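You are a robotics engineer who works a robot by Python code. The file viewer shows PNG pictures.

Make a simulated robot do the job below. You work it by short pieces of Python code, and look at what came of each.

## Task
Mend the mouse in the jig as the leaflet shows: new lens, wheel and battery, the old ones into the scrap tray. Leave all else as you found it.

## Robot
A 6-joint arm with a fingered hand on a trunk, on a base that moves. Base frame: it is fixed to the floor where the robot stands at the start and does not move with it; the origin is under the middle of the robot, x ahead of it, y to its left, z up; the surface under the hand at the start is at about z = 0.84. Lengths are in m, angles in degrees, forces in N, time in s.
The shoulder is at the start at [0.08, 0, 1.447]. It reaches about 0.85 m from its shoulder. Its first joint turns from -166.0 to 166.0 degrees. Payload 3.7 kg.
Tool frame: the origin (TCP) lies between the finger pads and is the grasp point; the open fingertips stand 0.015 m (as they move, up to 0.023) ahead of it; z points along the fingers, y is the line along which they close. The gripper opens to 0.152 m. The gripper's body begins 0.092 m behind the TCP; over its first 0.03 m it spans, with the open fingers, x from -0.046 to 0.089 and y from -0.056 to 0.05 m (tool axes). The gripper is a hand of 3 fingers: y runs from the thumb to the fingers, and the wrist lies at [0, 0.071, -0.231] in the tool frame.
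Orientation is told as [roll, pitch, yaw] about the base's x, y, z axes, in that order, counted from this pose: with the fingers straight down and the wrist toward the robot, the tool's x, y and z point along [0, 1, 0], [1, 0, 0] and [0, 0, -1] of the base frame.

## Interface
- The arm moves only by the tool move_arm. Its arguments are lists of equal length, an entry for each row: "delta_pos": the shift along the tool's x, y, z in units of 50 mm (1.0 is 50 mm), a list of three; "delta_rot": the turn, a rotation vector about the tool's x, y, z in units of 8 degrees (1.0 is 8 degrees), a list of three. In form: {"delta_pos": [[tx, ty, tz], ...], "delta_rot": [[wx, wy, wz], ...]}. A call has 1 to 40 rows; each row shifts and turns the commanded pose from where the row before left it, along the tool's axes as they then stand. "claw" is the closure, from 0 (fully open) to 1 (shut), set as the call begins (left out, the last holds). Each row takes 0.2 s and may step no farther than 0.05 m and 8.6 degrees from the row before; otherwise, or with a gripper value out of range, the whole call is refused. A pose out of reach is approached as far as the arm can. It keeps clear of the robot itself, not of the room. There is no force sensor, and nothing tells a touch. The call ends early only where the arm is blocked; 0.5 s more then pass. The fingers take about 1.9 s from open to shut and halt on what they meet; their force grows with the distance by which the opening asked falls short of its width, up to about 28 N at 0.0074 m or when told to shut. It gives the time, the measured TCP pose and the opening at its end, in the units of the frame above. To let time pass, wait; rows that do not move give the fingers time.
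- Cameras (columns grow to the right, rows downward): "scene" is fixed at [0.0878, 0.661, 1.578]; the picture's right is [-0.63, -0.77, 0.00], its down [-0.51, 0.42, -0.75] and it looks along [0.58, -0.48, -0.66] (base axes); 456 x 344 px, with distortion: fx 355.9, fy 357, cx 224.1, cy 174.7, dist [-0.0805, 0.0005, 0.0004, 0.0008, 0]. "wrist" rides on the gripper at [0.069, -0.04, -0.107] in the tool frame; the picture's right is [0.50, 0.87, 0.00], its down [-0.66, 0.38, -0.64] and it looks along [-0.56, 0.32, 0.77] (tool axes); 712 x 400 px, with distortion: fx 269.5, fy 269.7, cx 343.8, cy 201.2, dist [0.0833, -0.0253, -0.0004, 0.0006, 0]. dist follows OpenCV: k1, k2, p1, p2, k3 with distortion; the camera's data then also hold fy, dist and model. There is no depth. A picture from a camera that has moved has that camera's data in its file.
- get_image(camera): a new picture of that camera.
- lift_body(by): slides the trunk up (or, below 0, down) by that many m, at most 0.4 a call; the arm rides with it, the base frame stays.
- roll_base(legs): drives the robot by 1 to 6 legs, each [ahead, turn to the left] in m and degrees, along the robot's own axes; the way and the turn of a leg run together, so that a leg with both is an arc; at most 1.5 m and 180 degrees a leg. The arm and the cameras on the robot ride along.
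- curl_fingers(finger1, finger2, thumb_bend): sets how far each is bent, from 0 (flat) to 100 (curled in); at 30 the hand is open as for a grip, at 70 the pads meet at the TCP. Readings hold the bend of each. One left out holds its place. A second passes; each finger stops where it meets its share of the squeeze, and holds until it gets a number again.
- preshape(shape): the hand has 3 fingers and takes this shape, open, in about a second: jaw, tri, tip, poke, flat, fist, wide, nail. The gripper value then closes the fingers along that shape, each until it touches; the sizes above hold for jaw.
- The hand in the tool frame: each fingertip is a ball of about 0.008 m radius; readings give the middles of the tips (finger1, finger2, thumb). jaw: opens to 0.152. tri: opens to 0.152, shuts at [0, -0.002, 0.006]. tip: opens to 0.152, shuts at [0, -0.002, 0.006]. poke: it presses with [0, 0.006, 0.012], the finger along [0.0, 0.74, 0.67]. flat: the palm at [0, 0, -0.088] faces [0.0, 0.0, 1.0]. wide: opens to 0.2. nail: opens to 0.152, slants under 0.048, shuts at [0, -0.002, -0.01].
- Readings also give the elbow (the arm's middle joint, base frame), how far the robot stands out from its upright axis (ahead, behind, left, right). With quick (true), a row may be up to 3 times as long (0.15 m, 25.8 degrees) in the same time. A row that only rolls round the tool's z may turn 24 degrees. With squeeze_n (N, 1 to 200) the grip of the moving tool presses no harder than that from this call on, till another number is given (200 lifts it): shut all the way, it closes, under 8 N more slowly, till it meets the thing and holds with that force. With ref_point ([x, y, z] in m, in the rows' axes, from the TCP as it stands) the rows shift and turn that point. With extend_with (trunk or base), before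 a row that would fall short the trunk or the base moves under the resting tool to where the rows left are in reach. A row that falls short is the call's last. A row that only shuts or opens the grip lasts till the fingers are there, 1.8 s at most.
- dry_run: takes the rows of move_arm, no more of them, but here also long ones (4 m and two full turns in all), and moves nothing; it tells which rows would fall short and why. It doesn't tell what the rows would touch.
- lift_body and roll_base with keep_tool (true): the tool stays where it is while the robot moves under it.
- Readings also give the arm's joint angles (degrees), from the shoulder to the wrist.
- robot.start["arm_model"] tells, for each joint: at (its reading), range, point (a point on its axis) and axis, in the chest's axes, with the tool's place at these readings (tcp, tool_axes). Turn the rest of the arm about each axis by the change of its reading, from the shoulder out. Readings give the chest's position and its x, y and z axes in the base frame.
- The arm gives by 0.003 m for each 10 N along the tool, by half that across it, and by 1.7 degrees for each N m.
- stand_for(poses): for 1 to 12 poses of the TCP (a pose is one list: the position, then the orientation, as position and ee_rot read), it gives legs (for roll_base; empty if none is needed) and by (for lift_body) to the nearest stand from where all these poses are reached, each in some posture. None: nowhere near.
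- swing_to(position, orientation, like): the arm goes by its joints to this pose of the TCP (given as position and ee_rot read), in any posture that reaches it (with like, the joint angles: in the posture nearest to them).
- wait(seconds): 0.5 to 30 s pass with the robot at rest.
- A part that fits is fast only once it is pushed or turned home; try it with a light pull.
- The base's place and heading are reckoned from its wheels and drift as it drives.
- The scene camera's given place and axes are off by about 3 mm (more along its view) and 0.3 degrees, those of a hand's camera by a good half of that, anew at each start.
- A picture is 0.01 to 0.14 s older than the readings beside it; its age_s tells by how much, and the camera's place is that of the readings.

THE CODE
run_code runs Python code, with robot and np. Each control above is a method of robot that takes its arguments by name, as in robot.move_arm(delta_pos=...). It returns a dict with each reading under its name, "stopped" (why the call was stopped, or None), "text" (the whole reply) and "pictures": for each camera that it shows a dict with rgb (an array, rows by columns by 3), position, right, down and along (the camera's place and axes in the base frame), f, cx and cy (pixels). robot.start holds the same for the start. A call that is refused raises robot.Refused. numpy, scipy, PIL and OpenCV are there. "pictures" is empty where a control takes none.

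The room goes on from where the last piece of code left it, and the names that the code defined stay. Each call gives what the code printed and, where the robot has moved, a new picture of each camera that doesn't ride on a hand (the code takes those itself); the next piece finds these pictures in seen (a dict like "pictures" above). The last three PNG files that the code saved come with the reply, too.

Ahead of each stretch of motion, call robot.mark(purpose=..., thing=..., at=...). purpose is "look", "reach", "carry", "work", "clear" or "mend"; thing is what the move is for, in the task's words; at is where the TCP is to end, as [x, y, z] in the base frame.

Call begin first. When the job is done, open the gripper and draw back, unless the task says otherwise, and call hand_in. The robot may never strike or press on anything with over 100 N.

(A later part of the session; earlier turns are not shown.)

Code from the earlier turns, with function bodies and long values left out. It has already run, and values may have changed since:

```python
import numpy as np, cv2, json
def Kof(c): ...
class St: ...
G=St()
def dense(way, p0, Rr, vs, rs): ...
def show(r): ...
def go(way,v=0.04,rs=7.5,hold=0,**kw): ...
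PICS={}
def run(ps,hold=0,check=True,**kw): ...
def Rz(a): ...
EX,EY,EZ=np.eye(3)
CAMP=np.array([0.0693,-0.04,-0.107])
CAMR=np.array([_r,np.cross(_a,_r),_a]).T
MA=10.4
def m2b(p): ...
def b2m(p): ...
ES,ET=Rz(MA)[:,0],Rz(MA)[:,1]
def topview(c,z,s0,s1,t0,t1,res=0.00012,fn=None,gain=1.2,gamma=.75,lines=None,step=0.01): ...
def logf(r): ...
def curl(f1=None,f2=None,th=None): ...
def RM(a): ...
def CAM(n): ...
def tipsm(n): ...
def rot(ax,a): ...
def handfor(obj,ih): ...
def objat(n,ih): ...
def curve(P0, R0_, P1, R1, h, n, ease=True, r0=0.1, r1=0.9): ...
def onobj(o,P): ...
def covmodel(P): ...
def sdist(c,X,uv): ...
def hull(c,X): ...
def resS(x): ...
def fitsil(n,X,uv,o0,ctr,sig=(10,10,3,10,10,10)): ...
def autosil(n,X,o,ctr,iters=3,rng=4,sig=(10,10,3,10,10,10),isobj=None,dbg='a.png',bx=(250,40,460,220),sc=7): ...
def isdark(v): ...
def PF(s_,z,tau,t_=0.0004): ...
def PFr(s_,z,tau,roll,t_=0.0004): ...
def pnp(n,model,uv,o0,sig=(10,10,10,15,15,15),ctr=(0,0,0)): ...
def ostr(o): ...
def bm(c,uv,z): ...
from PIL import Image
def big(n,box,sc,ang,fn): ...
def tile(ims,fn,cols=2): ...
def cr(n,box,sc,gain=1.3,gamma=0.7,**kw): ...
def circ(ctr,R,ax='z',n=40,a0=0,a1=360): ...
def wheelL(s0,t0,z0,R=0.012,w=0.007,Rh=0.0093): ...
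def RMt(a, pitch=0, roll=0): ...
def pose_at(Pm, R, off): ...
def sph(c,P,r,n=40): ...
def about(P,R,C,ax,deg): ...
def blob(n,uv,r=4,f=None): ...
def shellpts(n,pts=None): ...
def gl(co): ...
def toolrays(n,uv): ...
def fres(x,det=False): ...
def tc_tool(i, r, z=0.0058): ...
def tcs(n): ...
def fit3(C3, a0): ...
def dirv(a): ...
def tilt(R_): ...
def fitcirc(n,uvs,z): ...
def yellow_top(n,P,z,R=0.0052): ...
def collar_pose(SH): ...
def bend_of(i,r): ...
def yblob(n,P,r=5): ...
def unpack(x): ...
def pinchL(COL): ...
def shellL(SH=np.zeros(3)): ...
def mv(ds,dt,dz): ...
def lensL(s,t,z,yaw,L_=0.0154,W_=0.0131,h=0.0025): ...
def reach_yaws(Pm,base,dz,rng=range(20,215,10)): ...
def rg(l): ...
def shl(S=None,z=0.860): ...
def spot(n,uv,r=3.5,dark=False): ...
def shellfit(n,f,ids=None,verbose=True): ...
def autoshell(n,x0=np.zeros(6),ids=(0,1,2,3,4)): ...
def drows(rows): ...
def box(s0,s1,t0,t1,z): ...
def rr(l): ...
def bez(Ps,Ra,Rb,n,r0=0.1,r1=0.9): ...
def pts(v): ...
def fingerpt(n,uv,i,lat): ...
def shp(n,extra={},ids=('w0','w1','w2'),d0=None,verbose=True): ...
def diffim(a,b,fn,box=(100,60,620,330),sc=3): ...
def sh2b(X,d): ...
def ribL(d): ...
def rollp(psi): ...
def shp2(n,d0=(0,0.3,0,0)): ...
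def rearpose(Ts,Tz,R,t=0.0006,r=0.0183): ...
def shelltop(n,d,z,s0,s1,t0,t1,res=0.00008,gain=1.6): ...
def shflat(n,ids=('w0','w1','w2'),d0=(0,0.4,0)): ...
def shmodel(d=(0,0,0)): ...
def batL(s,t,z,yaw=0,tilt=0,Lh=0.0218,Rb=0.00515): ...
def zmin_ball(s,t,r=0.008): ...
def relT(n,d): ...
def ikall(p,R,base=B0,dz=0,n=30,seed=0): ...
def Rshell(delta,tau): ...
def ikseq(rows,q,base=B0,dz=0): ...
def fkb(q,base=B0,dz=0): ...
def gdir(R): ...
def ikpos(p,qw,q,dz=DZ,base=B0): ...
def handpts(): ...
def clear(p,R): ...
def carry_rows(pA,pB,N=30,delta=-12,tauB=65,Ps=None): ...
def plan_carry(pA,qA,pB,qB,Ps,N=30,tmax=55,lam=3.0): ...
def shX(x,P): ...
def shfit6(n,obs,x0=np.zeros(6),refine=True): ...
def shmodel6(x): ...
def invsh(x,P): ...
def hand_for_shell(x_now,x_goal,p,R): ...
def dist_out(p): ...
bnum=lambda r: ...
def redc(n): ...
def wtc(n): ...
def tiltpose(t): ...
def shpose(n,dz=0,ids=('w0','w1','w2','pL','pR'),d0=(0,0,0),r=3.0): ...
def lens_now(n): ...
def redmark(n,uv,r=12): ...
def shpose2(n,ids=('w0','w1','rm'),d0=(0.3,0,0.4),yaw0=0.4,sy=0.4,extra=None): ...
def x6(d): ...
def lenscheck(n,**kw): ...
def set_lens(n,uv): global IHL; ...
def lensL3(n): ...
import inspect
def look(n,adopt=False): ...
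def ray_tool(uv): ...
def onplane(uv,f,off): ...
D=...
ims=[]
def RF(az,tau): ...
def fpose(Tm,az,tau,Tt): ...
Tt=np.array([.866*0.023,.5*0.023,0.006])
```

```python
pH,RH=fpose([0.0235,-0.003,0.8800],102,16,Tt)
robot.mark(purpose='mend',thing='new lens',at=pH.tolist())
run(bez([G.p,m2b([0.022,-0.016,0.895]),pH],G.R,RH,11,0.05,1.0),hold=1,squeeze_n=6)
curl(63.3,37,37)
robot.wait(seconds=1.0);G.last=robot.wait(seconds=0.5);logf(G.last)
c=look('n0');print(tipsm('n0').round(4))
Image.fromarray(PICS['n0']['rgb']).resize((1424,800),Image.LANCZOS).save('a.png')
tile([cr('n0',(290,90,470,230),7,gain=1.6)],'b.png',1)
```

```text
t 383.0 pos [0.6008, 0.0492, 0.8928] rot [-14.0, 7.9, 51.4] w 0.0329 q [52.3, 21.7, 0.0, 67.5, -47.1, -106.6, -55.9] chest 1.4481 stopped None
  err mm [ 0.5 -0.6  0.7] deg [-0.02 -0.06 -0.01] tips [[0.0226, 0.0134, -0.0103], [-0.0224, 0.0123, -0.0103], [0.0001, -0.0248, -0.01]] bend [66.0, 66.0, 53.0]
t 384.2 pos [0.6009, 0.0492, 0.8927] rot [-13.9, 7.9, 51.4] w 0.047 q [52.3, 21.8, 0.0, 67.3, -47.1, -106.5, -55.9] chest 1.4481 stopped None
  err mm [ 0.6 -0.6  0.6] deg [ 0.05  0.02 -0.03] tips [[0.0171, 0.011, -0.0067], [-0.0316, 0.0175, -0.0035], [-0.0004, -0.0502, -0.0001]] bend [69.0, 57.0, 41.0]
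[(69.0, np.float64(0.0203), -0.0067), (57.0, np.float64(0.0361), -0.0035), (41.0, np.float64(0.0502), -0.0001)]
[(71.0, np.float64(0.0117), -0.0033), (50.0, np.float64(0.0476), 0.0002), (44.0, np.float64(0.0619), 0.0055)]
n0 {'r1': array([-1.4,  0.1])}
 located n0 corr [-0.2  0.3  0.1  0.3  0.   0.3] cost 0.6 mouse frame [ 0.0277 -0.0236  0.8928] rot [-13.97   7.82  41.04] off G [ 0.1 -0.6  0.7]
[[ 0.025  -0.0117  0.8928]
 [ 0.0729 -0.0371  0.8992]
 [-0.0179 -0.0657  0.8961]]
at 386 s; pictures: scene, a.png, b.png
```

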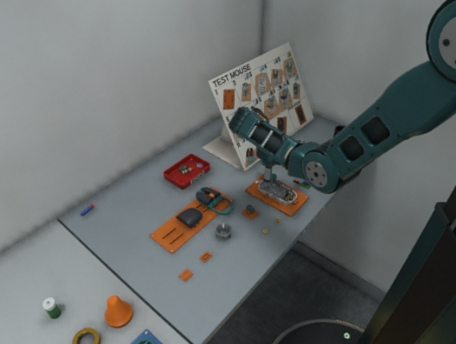

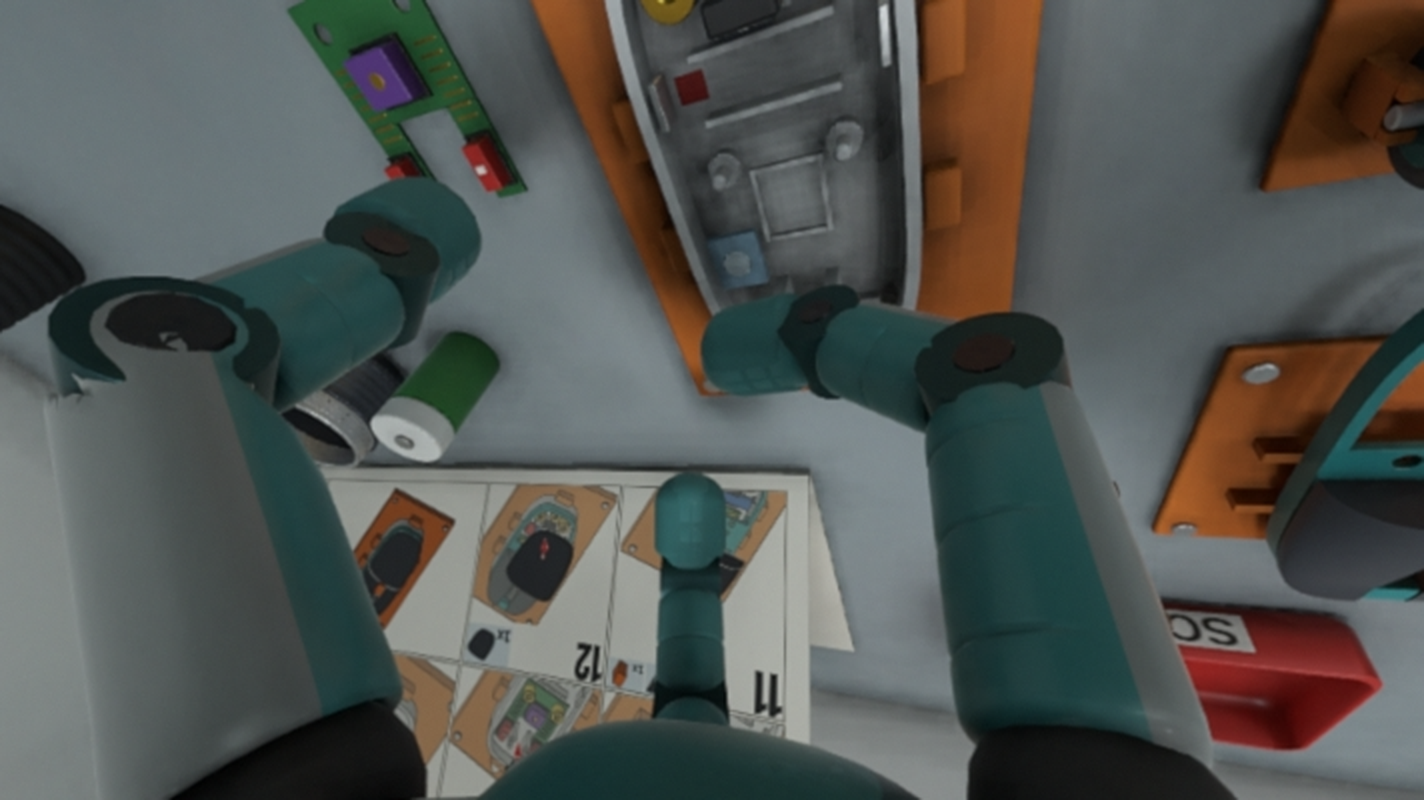

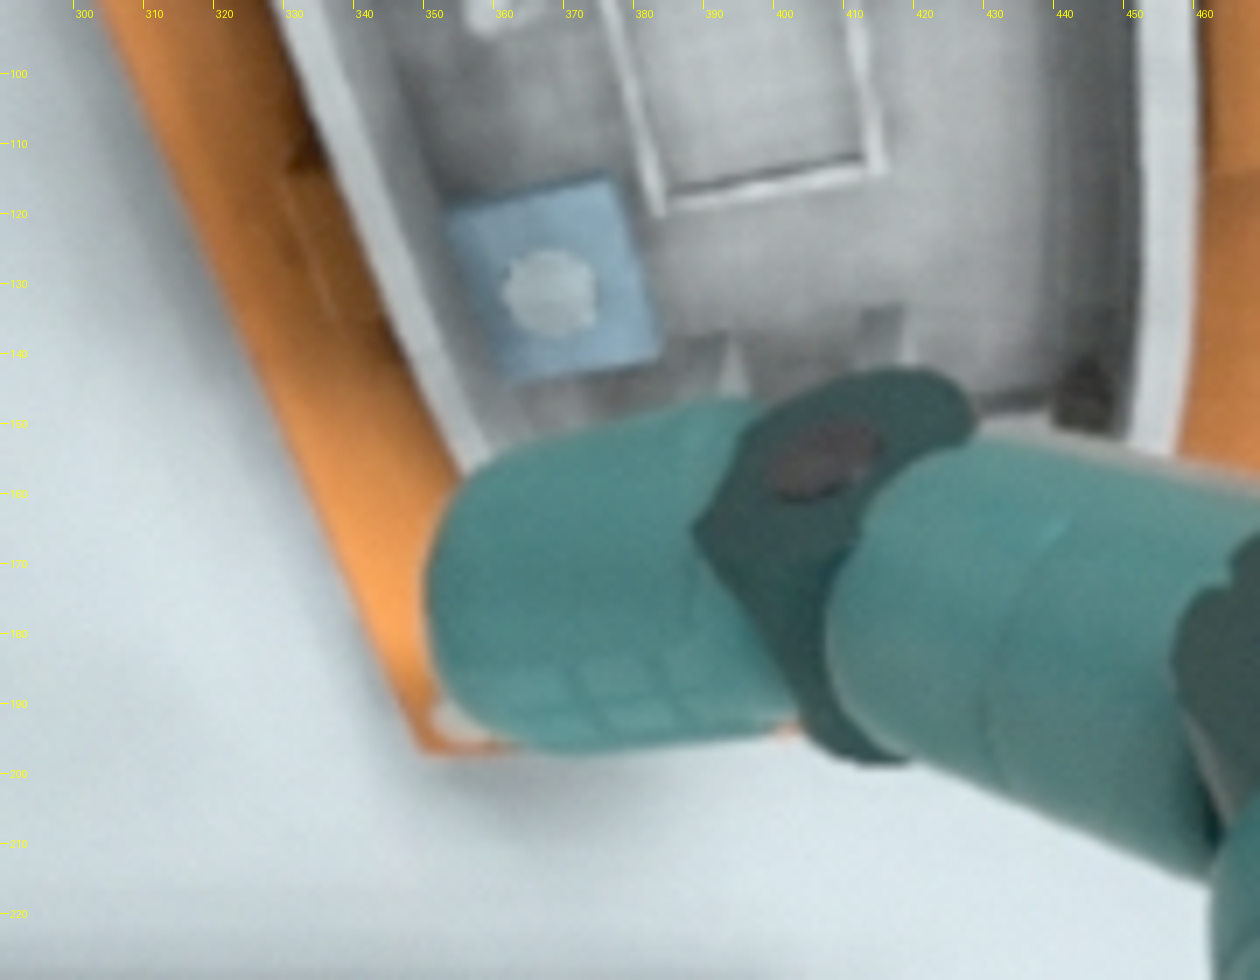

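```python
G.last=robot.wait(seconds=2.0);logf(G.last)
c=look('n1');print(tipsm('n1').round(4))
tile([np.array(topview(c,0.8542,-0.008,0.036,-0.030,0.012,res=0.00005,gain=1.5,step=0.005)),np.array(topview(c,0.8534,-0.008,0.036,-0.012,0.030,res=0.00005,gain=1.5,step=0.005))],'a.png',2)
tile([cr('n1',(290,90,470,230),7,gain=1.6)],'b.png',1)
```

```text
[(65.0, np.float64(0.0197), 0.0045), (44.0, np.float64(0.0579), 0.0029), (39.0, np.float64(0.0727), 0.0057)]
n1 {'jFR': array([-0.5,  0.2])}
 located n1 corr [-0.1  0.3 -0.2  0.1  0.1  0.1] cost 0.4 mouse frame [ 0.0278 -0.0237  0.8926] rot [-13.97   7.83  41.02] off G [ 0.2 -0.6  0.5]
[[ 0.0248 -0.0062  0.8828]
 [ 0.0828 -0.0412  0.8978]
 [-0.0259 -0.0728  0.8971]]
at 388 s; pictures: scene, a.png, b.png
```

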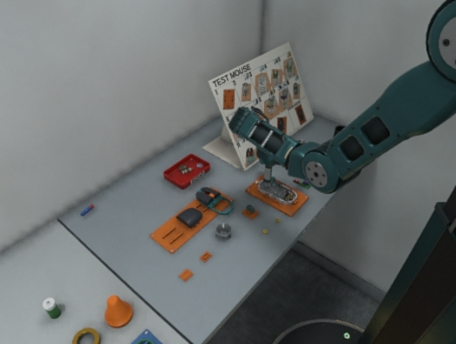

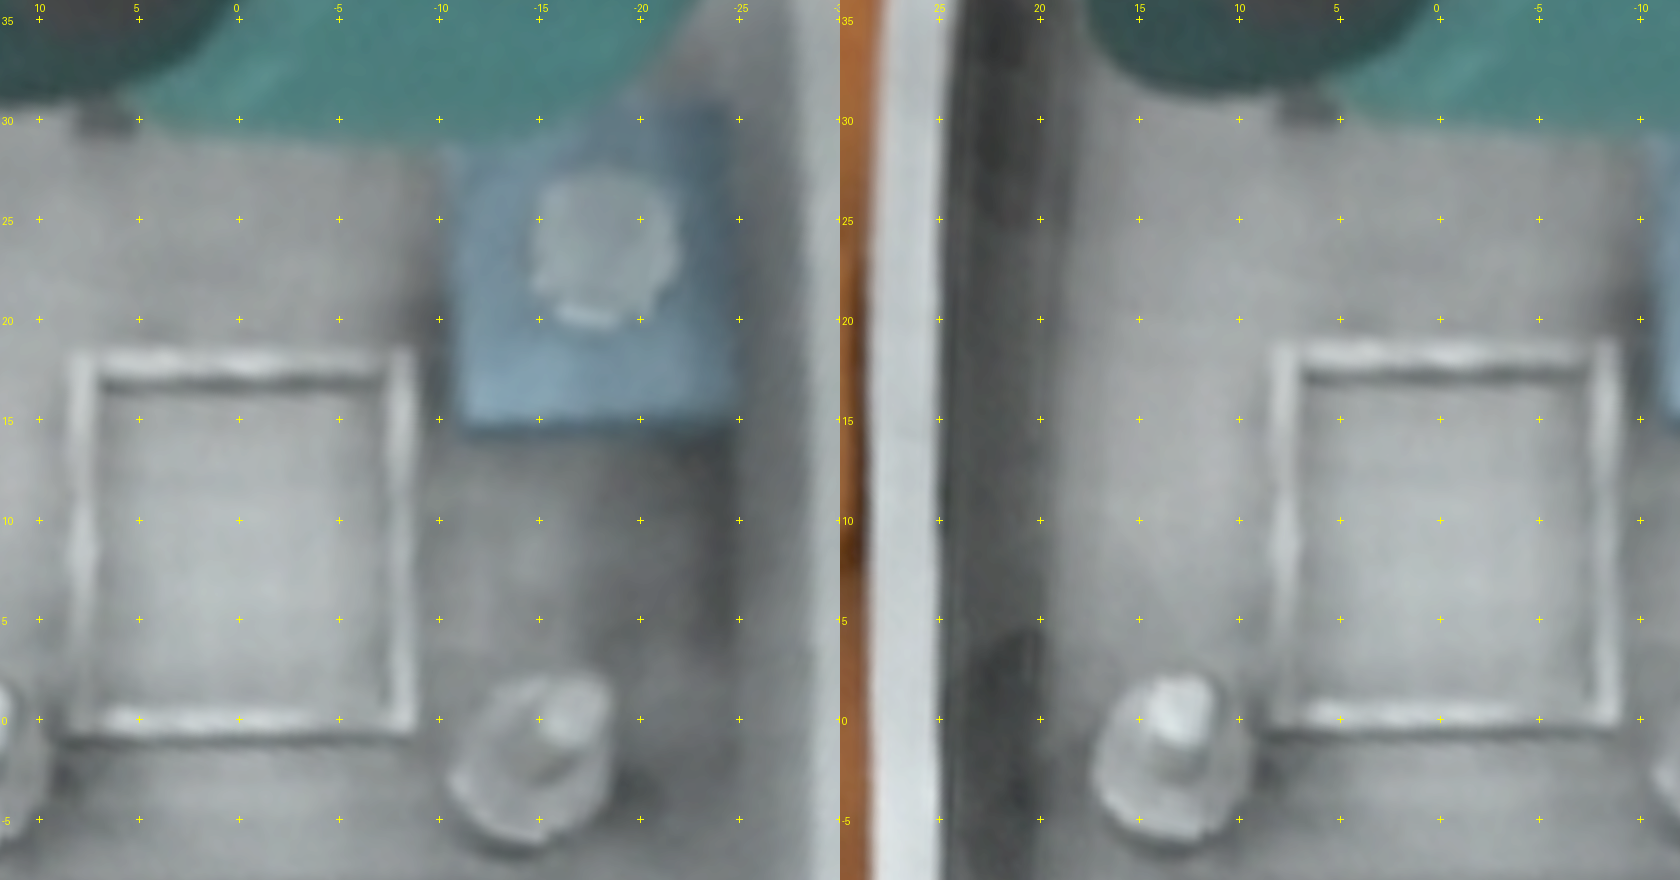

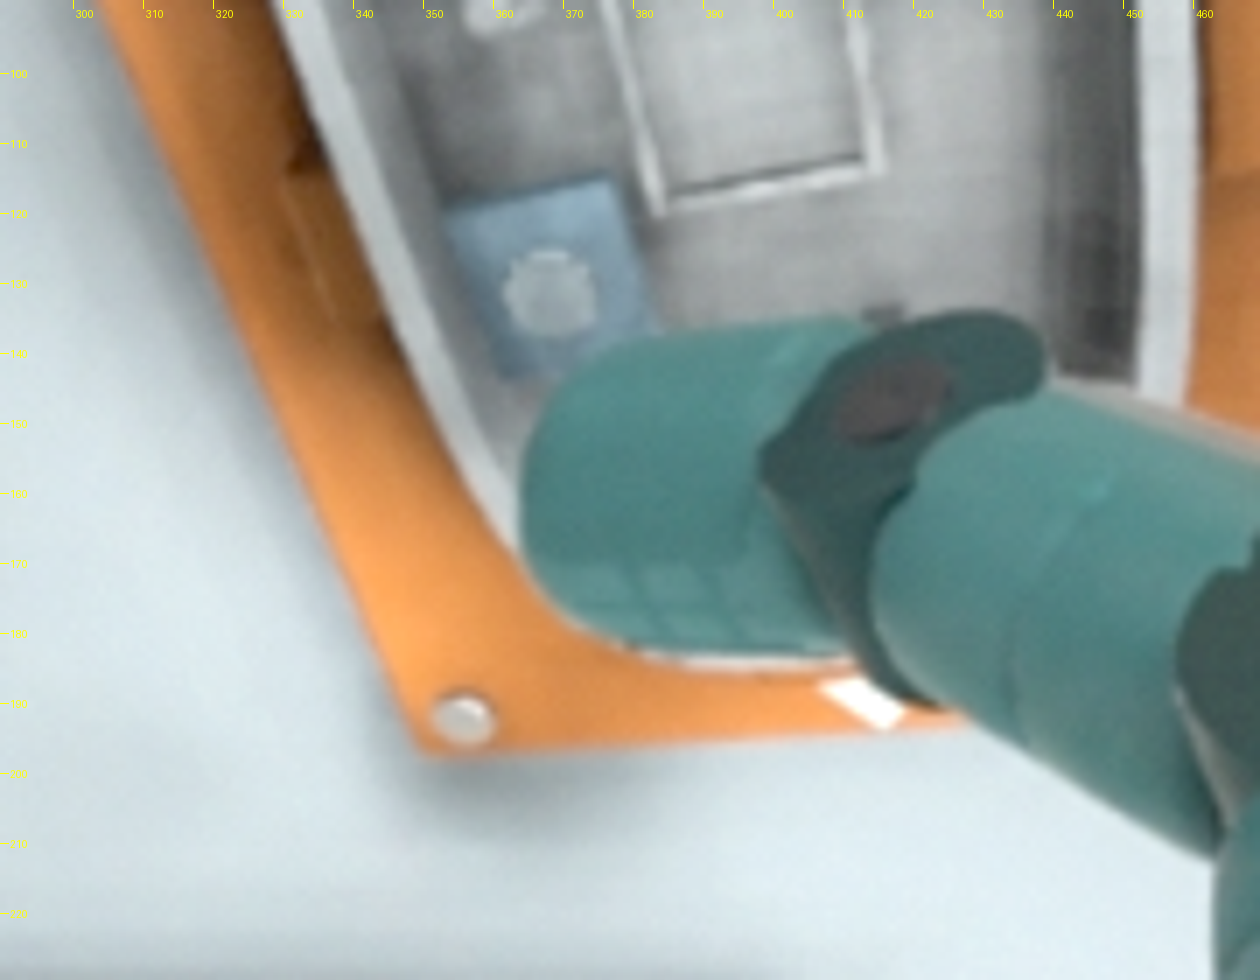

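```python
def T1(): return np.array(G.last['fingertips'][0])
pH,RH=fpose([0.0215,-0.003,0.8665],102,16,Tt)
robot.mark(purpose='mend',thing='new lens',at=pH.tolist())
go([(pH,RH,0.006)],hold=4,squeeze_n=9);logf(G.last)
c=look('n2');print(tipsm('n2').round(4))
def circ3(n,i=0,r=0.008):
    c=CAM(n);T=m2b(tipsm(n)[i]);d=T-c['position'];d/=np.linalg.norm(d);e1=np.cross(d,EZ);e1/=np.linalg.norm(e1);e2=np.cross(d,e1);th=np.linspace(0,2*np.pi,40)[:,None]
    return T+r*(np.cos(th)*e1+np.sin(th)*e2)
tile([cr('n2',(300,90,480,230),7,gain=1.8,lines=[circ3('n2')]+lensL(0.023,-0.0179,0.8542,2,0.016,0.0136,0.0024))],'b.png',1)
```

```text
t 389.6 pos [0.5985, 0.0503, 0.8777] rot [-13.9, 7.9, 51.4] w 0.072 q [52.3, 21.9, 0.0, 64.1, -46.5, -104.3, -53.5] chest 1.4481 stopped None
  err mm [ 0.2  0.9 -0.9] deg [ 0.05  0.02 -0.03] tips [[0.0183, 0.0105, 0.0061], [-0.0596, 0.0339, 0.0056], [0.0006, -0.0746, 0.0059]] bend [63.0, 39.0, 38.0]
[(63.0, np.float64(0.0211), 0.0061), (39.0, np.float64(0.0686), 0.0056), (38.0, np.float64(0.0746), 0.0059)]
n2 {'jFR': array([ 0.4, -0.4])}
 located n2 corr [ 0.1 -0.2  0.2 -0.1 -0.2 -0.1] cost 0.4 mouse frame [ 0.026  -0.0232  0.8783] rot [-13.98   7.87  40.99] off G [ 0.2 -0.2 -0.3]
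[[ 0.0221 -0.005   0.8666]
 [ 0.0911 -0.0451  0.8825]
 [-0.0299 -0.0729  0.8827]]
at 390 s; pictures: scene, b.png
```

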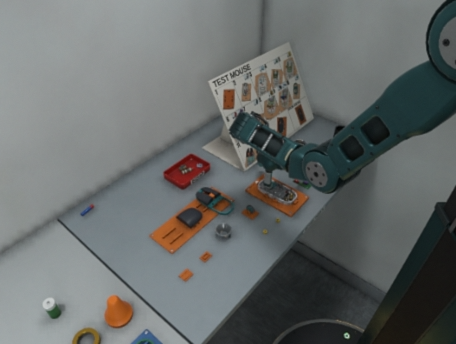

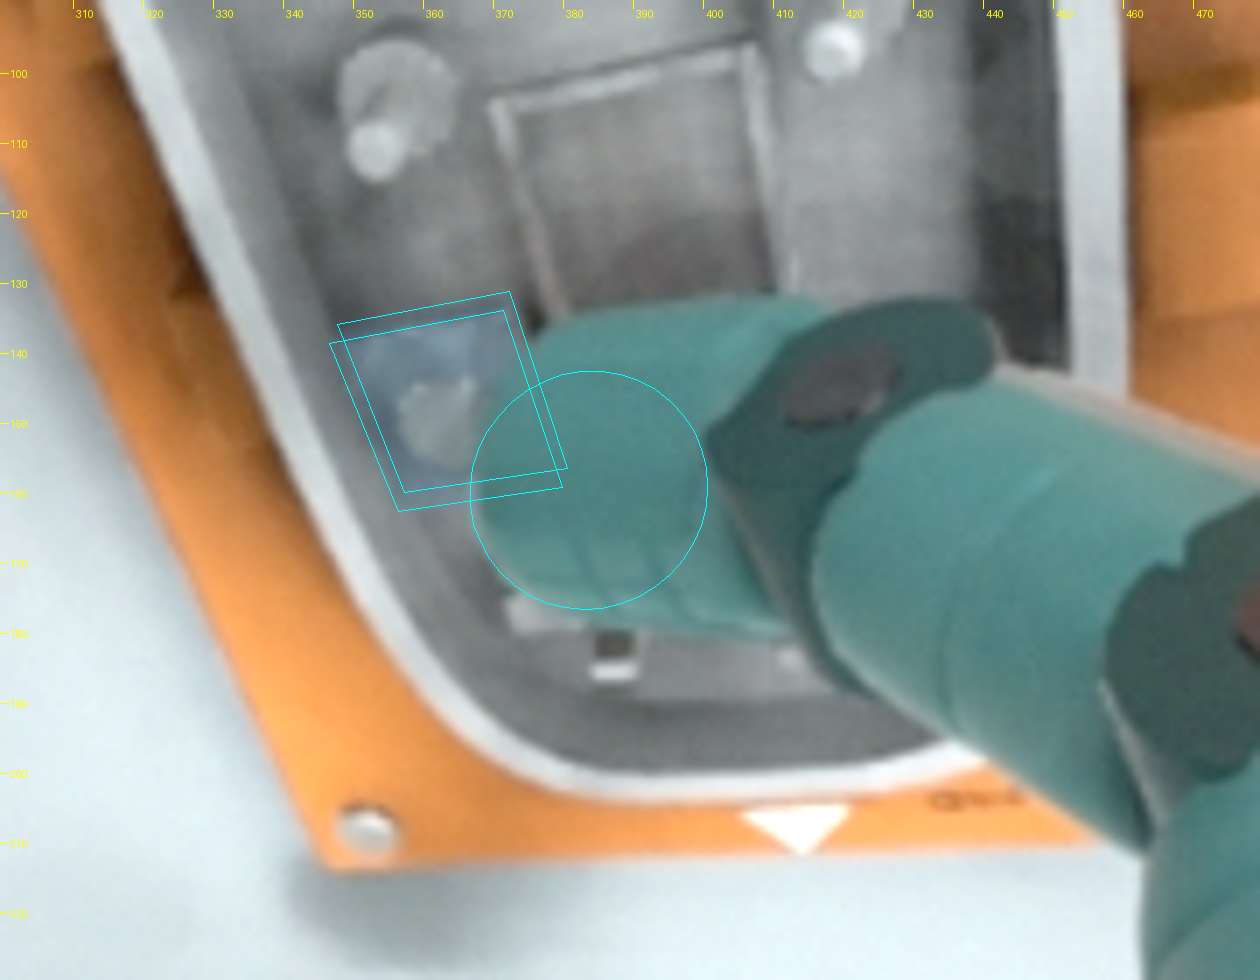

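```python
def mvm(d,n=None,hold=3,**kw):
    d=np.array(d,float)*1e-3;p1=G.p+d[0]*ES+d[1]*ET+d[2]*EZ
    n=n or max(1,int(np.ceil(np.linalg.norm(d)/0.002)))
    r=run([(G.p+(p1-G.p)*k/n,G.R) for k in range(1,n+1)],hold=hold,**kw);return r
def st(n,box=(300,90,480,230),sc=7,gain=1.8,lines=None,fn='b.png'):
    c=look(n);T=PICS[n]['tips'];print(' tips r',(np.hypot(T[:,0],T[:,1])*1e3).round(1),'z',(T[:,2]*1e3).round(1),'T1',(tipsm(n)[0]*1e3).round(1))
    if fn:tile([cr(n,box,sc,gain=gain,lines=lines)],fn,1)
    return c
mvm([0,1.5,-3.5]);st('n3',fn='a.png')
mvm([0,0,-2.0]);st('n4')
```

```text
t 390.7 pos [0.5979, 0.0512, 0.8751] rot [-13.9, 7.9, 51.4] w 0.072 q [52.1, 22.0, 0.0, 63.0, -46.2, -103.8, -52.6] chest 1.4481 stopped None
  err mm [-0.1  0.3 -0. ] deg [ 0.05  0.02 -0.03] tips [[0.0183, 0.0105, 0.0061], [-0.0614, 0.0351, 0.0049], [0.0006, -0.0746, 0.0059]] bend [63.0, 37.0, 38.0]
n3 {'jFR': array([ 0.5, -0.3]), 'r1': array([ 0.9, -0.9])}
 located n3 corr [ 0.2 -0.3  0.2  0.5 -0.1 -0.8] cost 0.8 mouse frame [ 0.0254 -0.0218  0.8748] rot [-13.93   7.86  40.98] off G [-0.3 -0.4 -0.3]
 tips r [21.1 70.7 74.6] z [6.1 4.9 5.9] T1 [ 21.5  -3.6 863.2]
t 391.6 pos [0.599, 0.051, 0.8738] rot [-14.0, 7.9, 51.4] w 0.0719 q [52.2, 22.2, 0.0, 62.3, -46.2, -103.4, -52.3] chest 1.4481 stopped None
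  err mm [1.  0.1 0.7] deg [-0.02 -0.06 -0.01] tips [[0.0183, 0.0105, 0.0061], [-0.0614, 0.0351, 0.0049], [0.0006, -0.0746, 0.0059]] bend [63.0, 37.0, 38.0]
n4 {'jFR': array([0.8, 1.4])}
 located n4 corr [-0.6 -0.5 -0.5 -0.1  0.3 -0.3] cost 2.9 mouse frame [ 0.0258 -0.0222  0.8734] rot [-14.     7.88  40.97] off G [ 0.2 -0.7  0.3]
 tips r [21.1 70.7 74.6] z [6.1 4.9 5.9] T1 [ 21.9  -4.1 861.7]
at 392 s; pictures: scene, a.png, b.png
```

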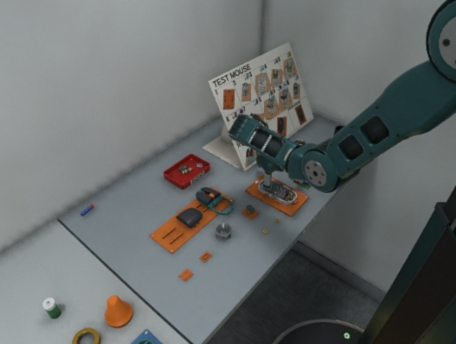

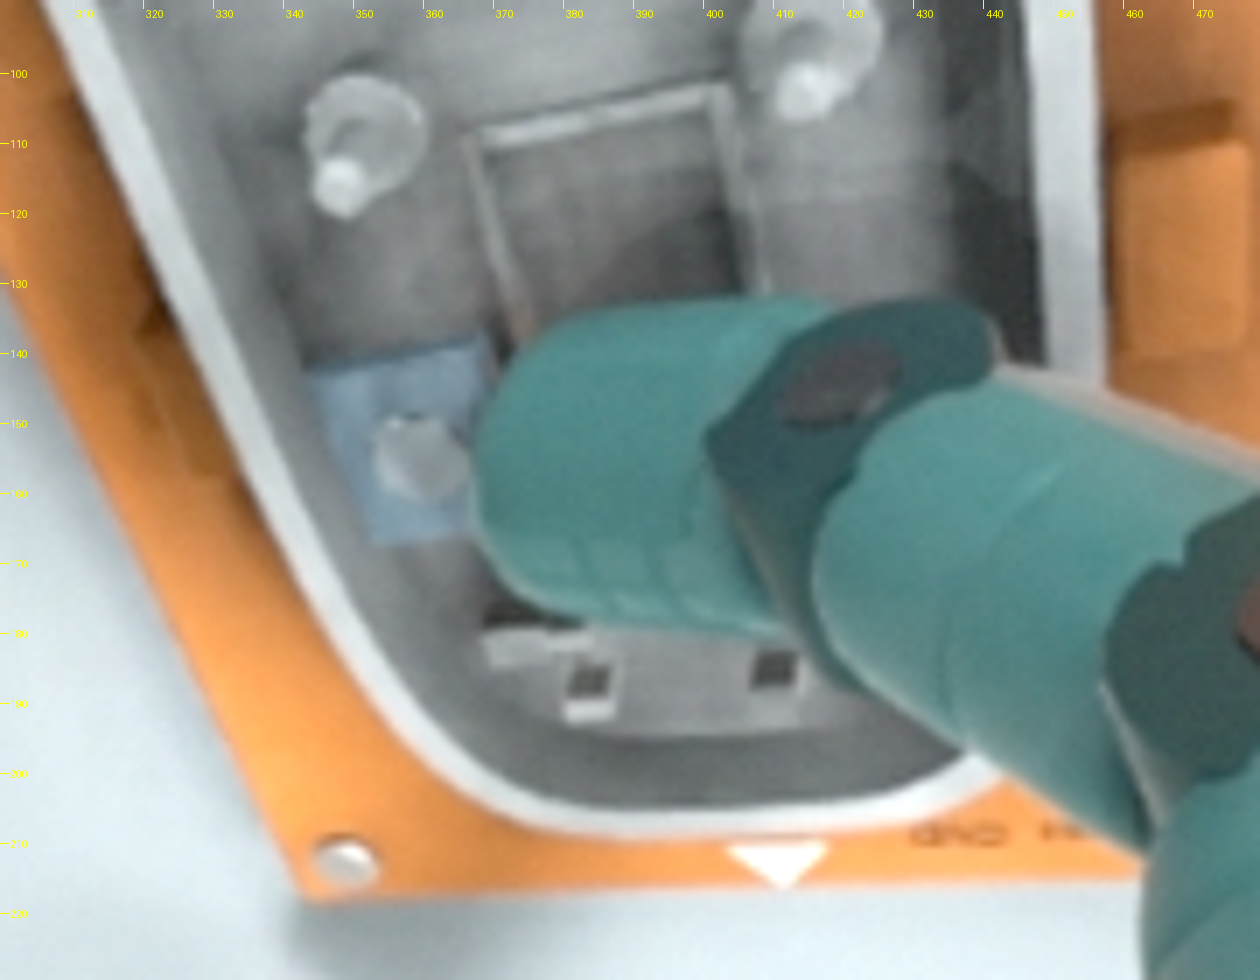

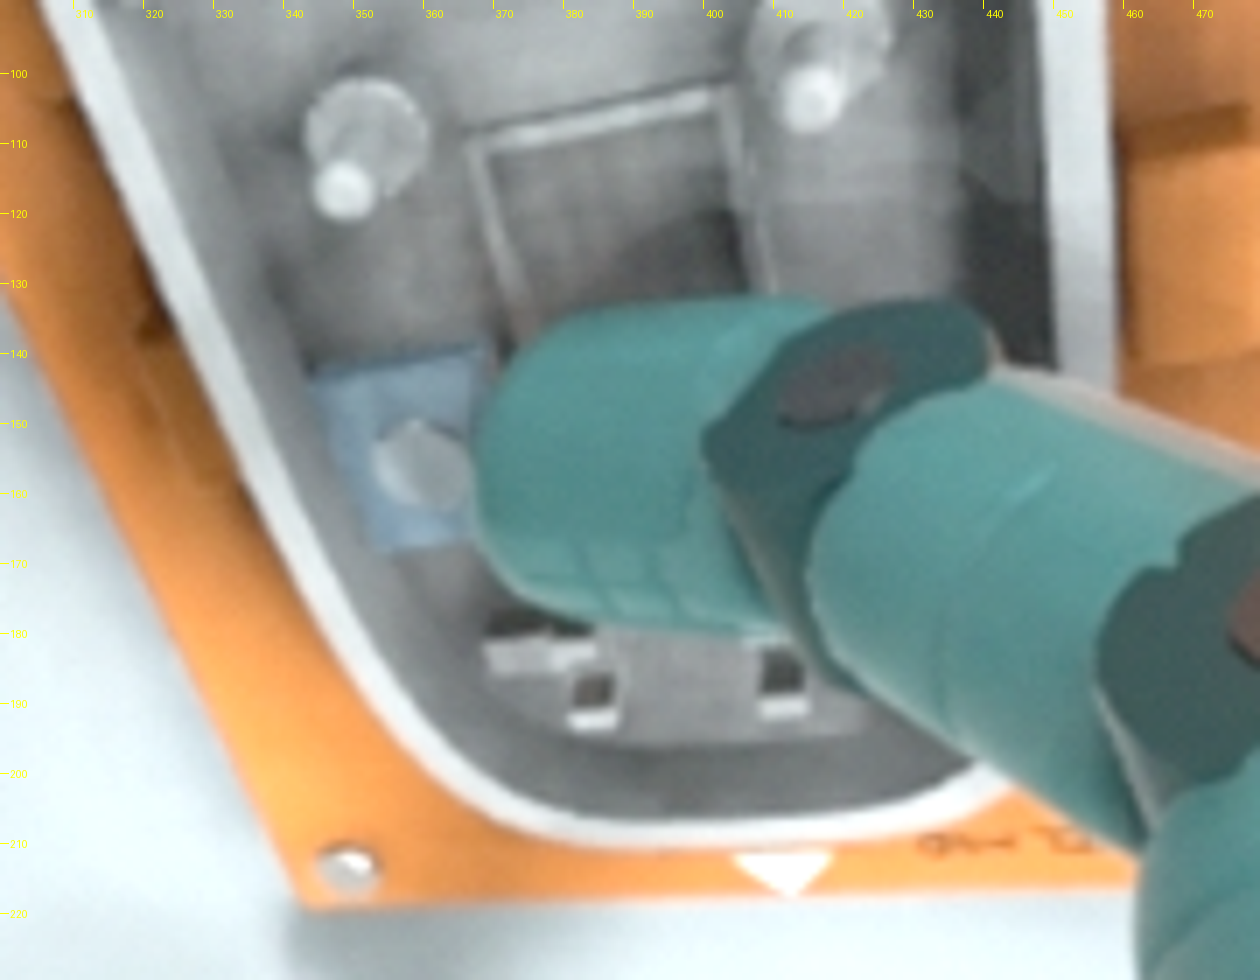

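```python
mvm([0,0,-2.0]);st('n5')
def diffim(a,b,box,sc=5,gain=3):
    A=PICS[a]['rgb'].astype(float);B=PICS[b]['rgb'].astype(float)
    x0,y0,x1,y1=box;D=np.clip(128+gain*(B-A)[y0:y1,x0:x1],0,255).astype('uint8')
    return np.array(Image.fromarray(D).resize(((x1-x0)*sc,(y1-y0)*sc),Image.BICUBIC))
tile([diffim('n4','n5',(300,90,540,230))],'a.png',1)
```

```text
t 392.7 pos [0.5984, 0.0507, 0.8724] rot [-13.9, 7.9, 51.4] w 0.0717 q [52.2, 22.3, 0.0, 62.0, -46.1, -103.3, -52.2] chest 1.4481 stopped None
  err mm [ 0.4 -0.2  1.3] deg [ 0.05  0.02 -0.03] tips [[0.0178, 0.0102, 0.0063], [-0.0614, 0.0351, 0.0049], [0.0006, -0.0746, 0.0059]] bend [64.0, 37.0, 38.0]
n5 {}
 located n5 corr [0. 0. 0. 0. 0. 0.] cost 0.0 mouse frame [ 0.0261 -0.0218  0.8729] rot [-13.95   7.86  40.98] off G [ 0.4 -0.2  1.8]
 tips r [20.5 70.7 74.6] z [6.3 4.9 5.9] T1 [ 22.3  -4.2 861.2]
at 393 s; pictures: scene, b.png, a.png
```

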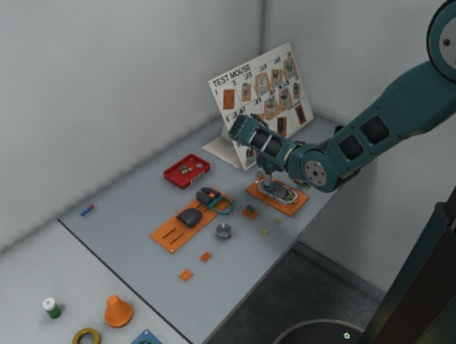

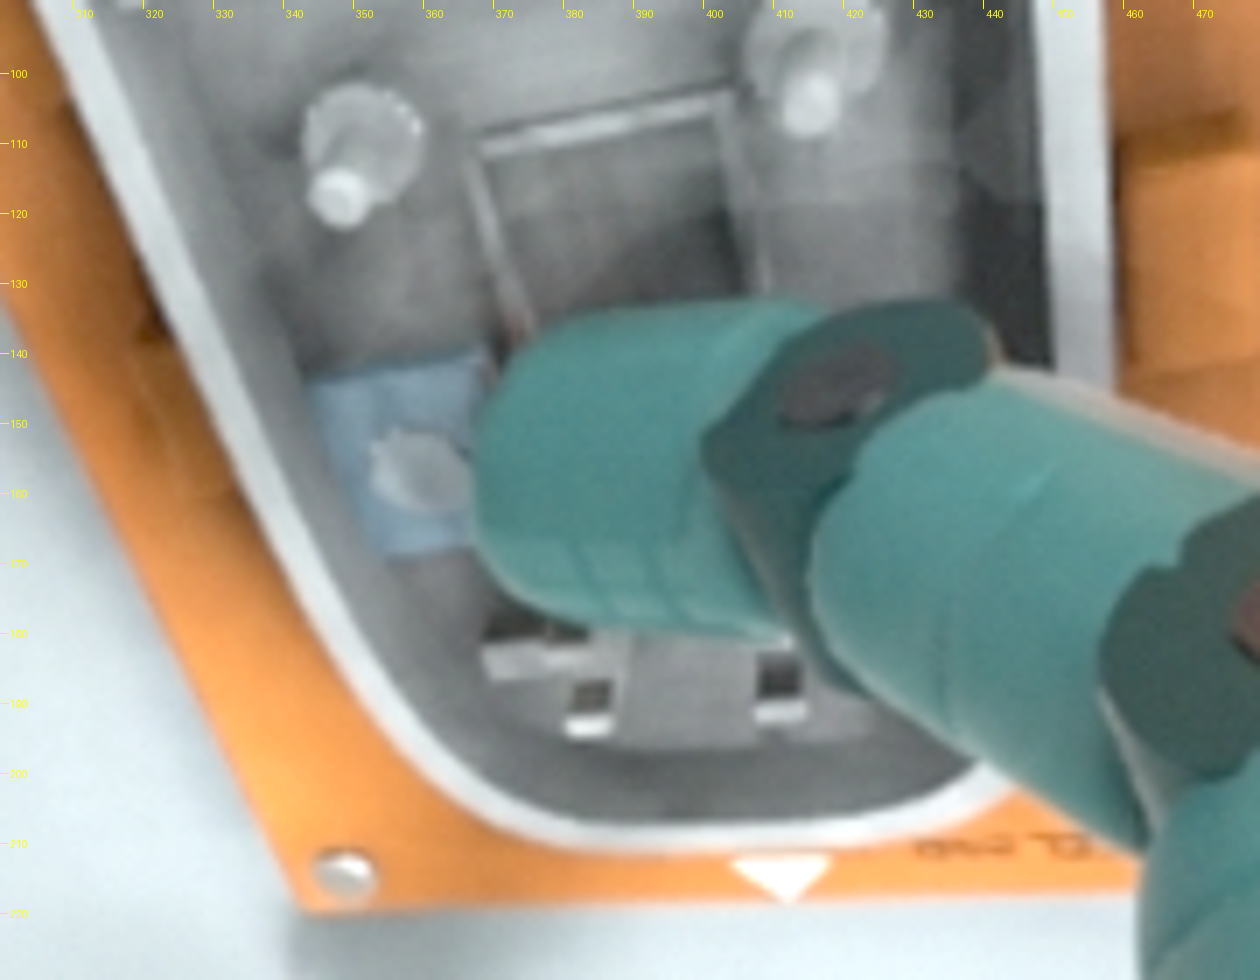

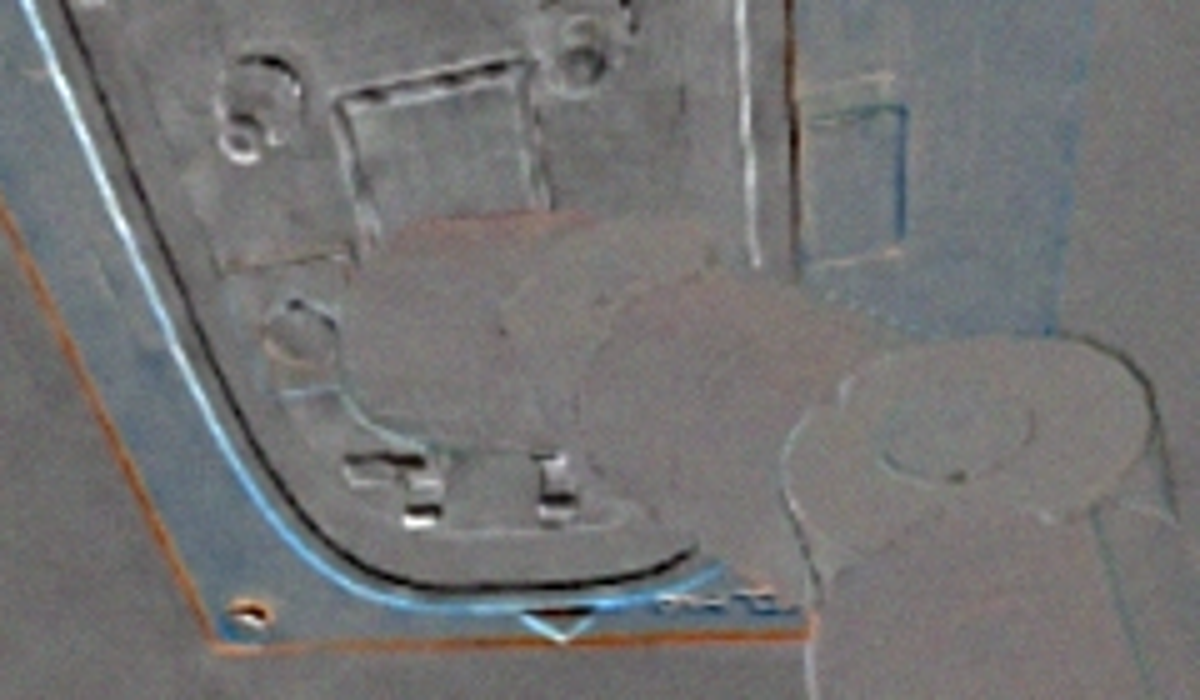

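```python
mvm([0.3,-3.5,0],n=3);st('n6')
tile([diffim('n5','n6',(300,90,540,230))],'a.png',1)
```

```text
t 394.0 pos [0.5984, 0.0488, 0.8727] rot [-13.8, 7.8, 51.5] w 0.0718 q [52.5, 22.4, 0.0, 61.9, -46.1, -103.1, -52.4] chest 1.448 stopped None
  err mm [-0.6  1.3  1.6] deg [0.19 0.04 0.06] tips [[0.0178, 0.0102, 0.0063], [-0.0614, 0.0351, 0.0049], [0.0006, -0.0746, 0.0059]] bend [63.0, 37.0, 38.0]
n6 {}
 located n6 corr [0. 0. 0. 0. 0. 0.] cost 0.0 mouse frame [ 0.0259 -0.024   0.8725] rot [-13.84   7.81  41.08] off G [-0.4  0.9  1.4]
 tips r [20.5 70.7 74.6] z [6.3 4.9 5.9] T1 [ 22.   -6.4 860.8]
at 394 s; pictures: scene, b.png, a.png
```

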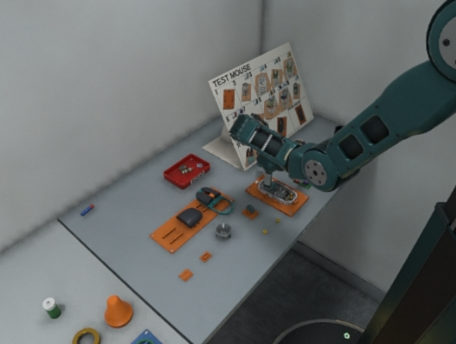

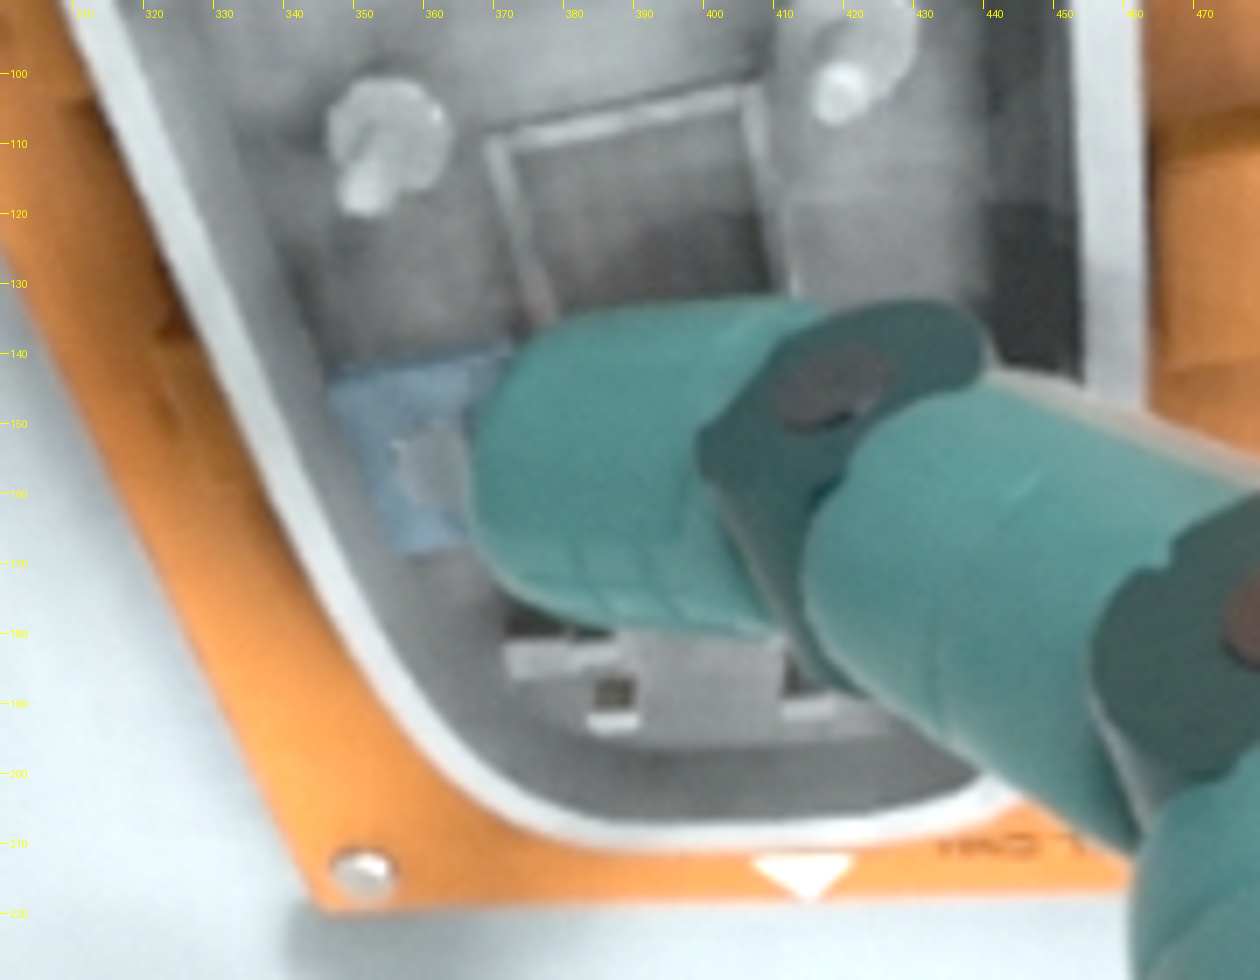

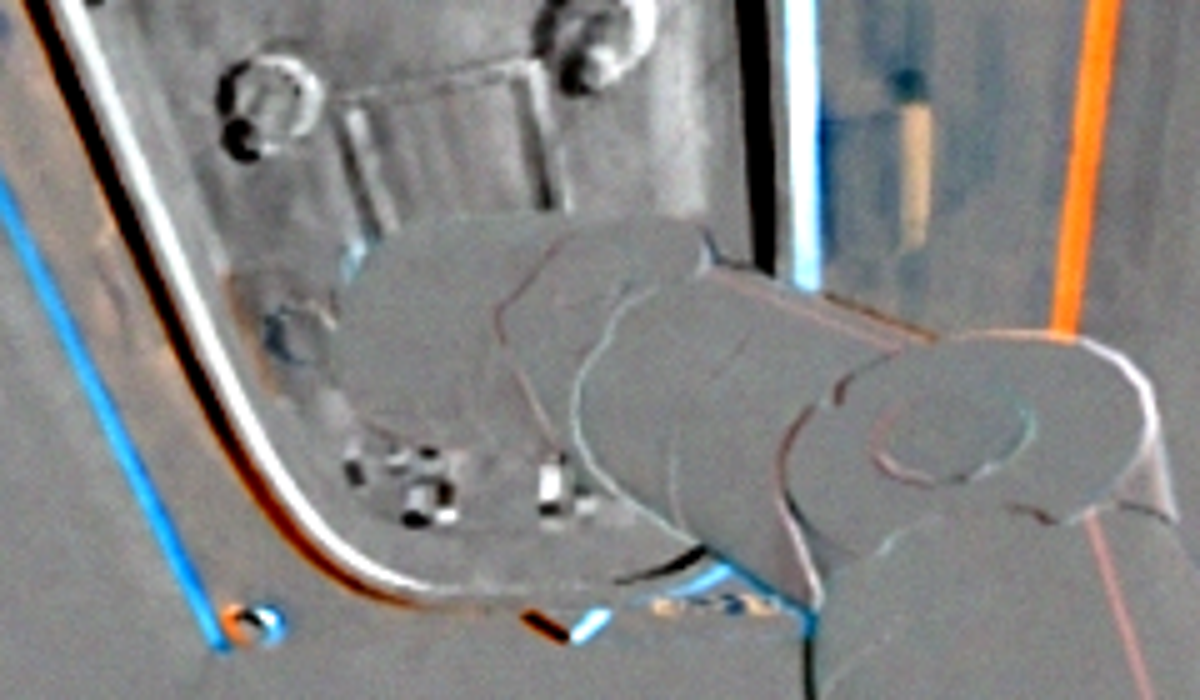

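```python
curl(66.3,37,37);G.last=robot.wait(seconds=0.6);st('n7')
tile([diffim('n6','n7',(300,90,540,230))],'a.png',1)
```

```text
t 395.0 pos [0.5986, 0.0494, 0.8718] rot [-13.8, 7.8, 51.5] w 0.07 q [52.4, 22.3, 0.0, 62.0, -46.0, -103.2, -52.5] chest 1.4481 stopped None
  err mm [-0.4  1.9  0.7] deg [0.19 0.04 0.06] tips [[0.0147, 0.0085, 0.0066], [-0.0614, 0.0351, 0.0049], [0.0006, -0.0746, 0.0059]] bend [65.0, 37.0, 38.0]
[(65.0, np.float64(0.017), 0.0066), (37.0, np.float64(0.0707), 0.0049), (38.0, np.float64(0.0746), 0.0059)]
n7 {'jFR': array([-0.2,  0.6])}
 located n7 corr [-0.2  0.1 -0.3  0.   0.2  0. ] cost 0.4 mouse frame [ 0.0261 -0.0231  0.8718] rot [-13.74   7.76  41.03] off G [-0.3  1.9  0.7]
 tips r [17.  70.7 74.6] z [6.6 4.9 5.9] T1 [ 23.1  -8.8 860.9]
at 396 s; pictures: scene, b.png, a.png
```

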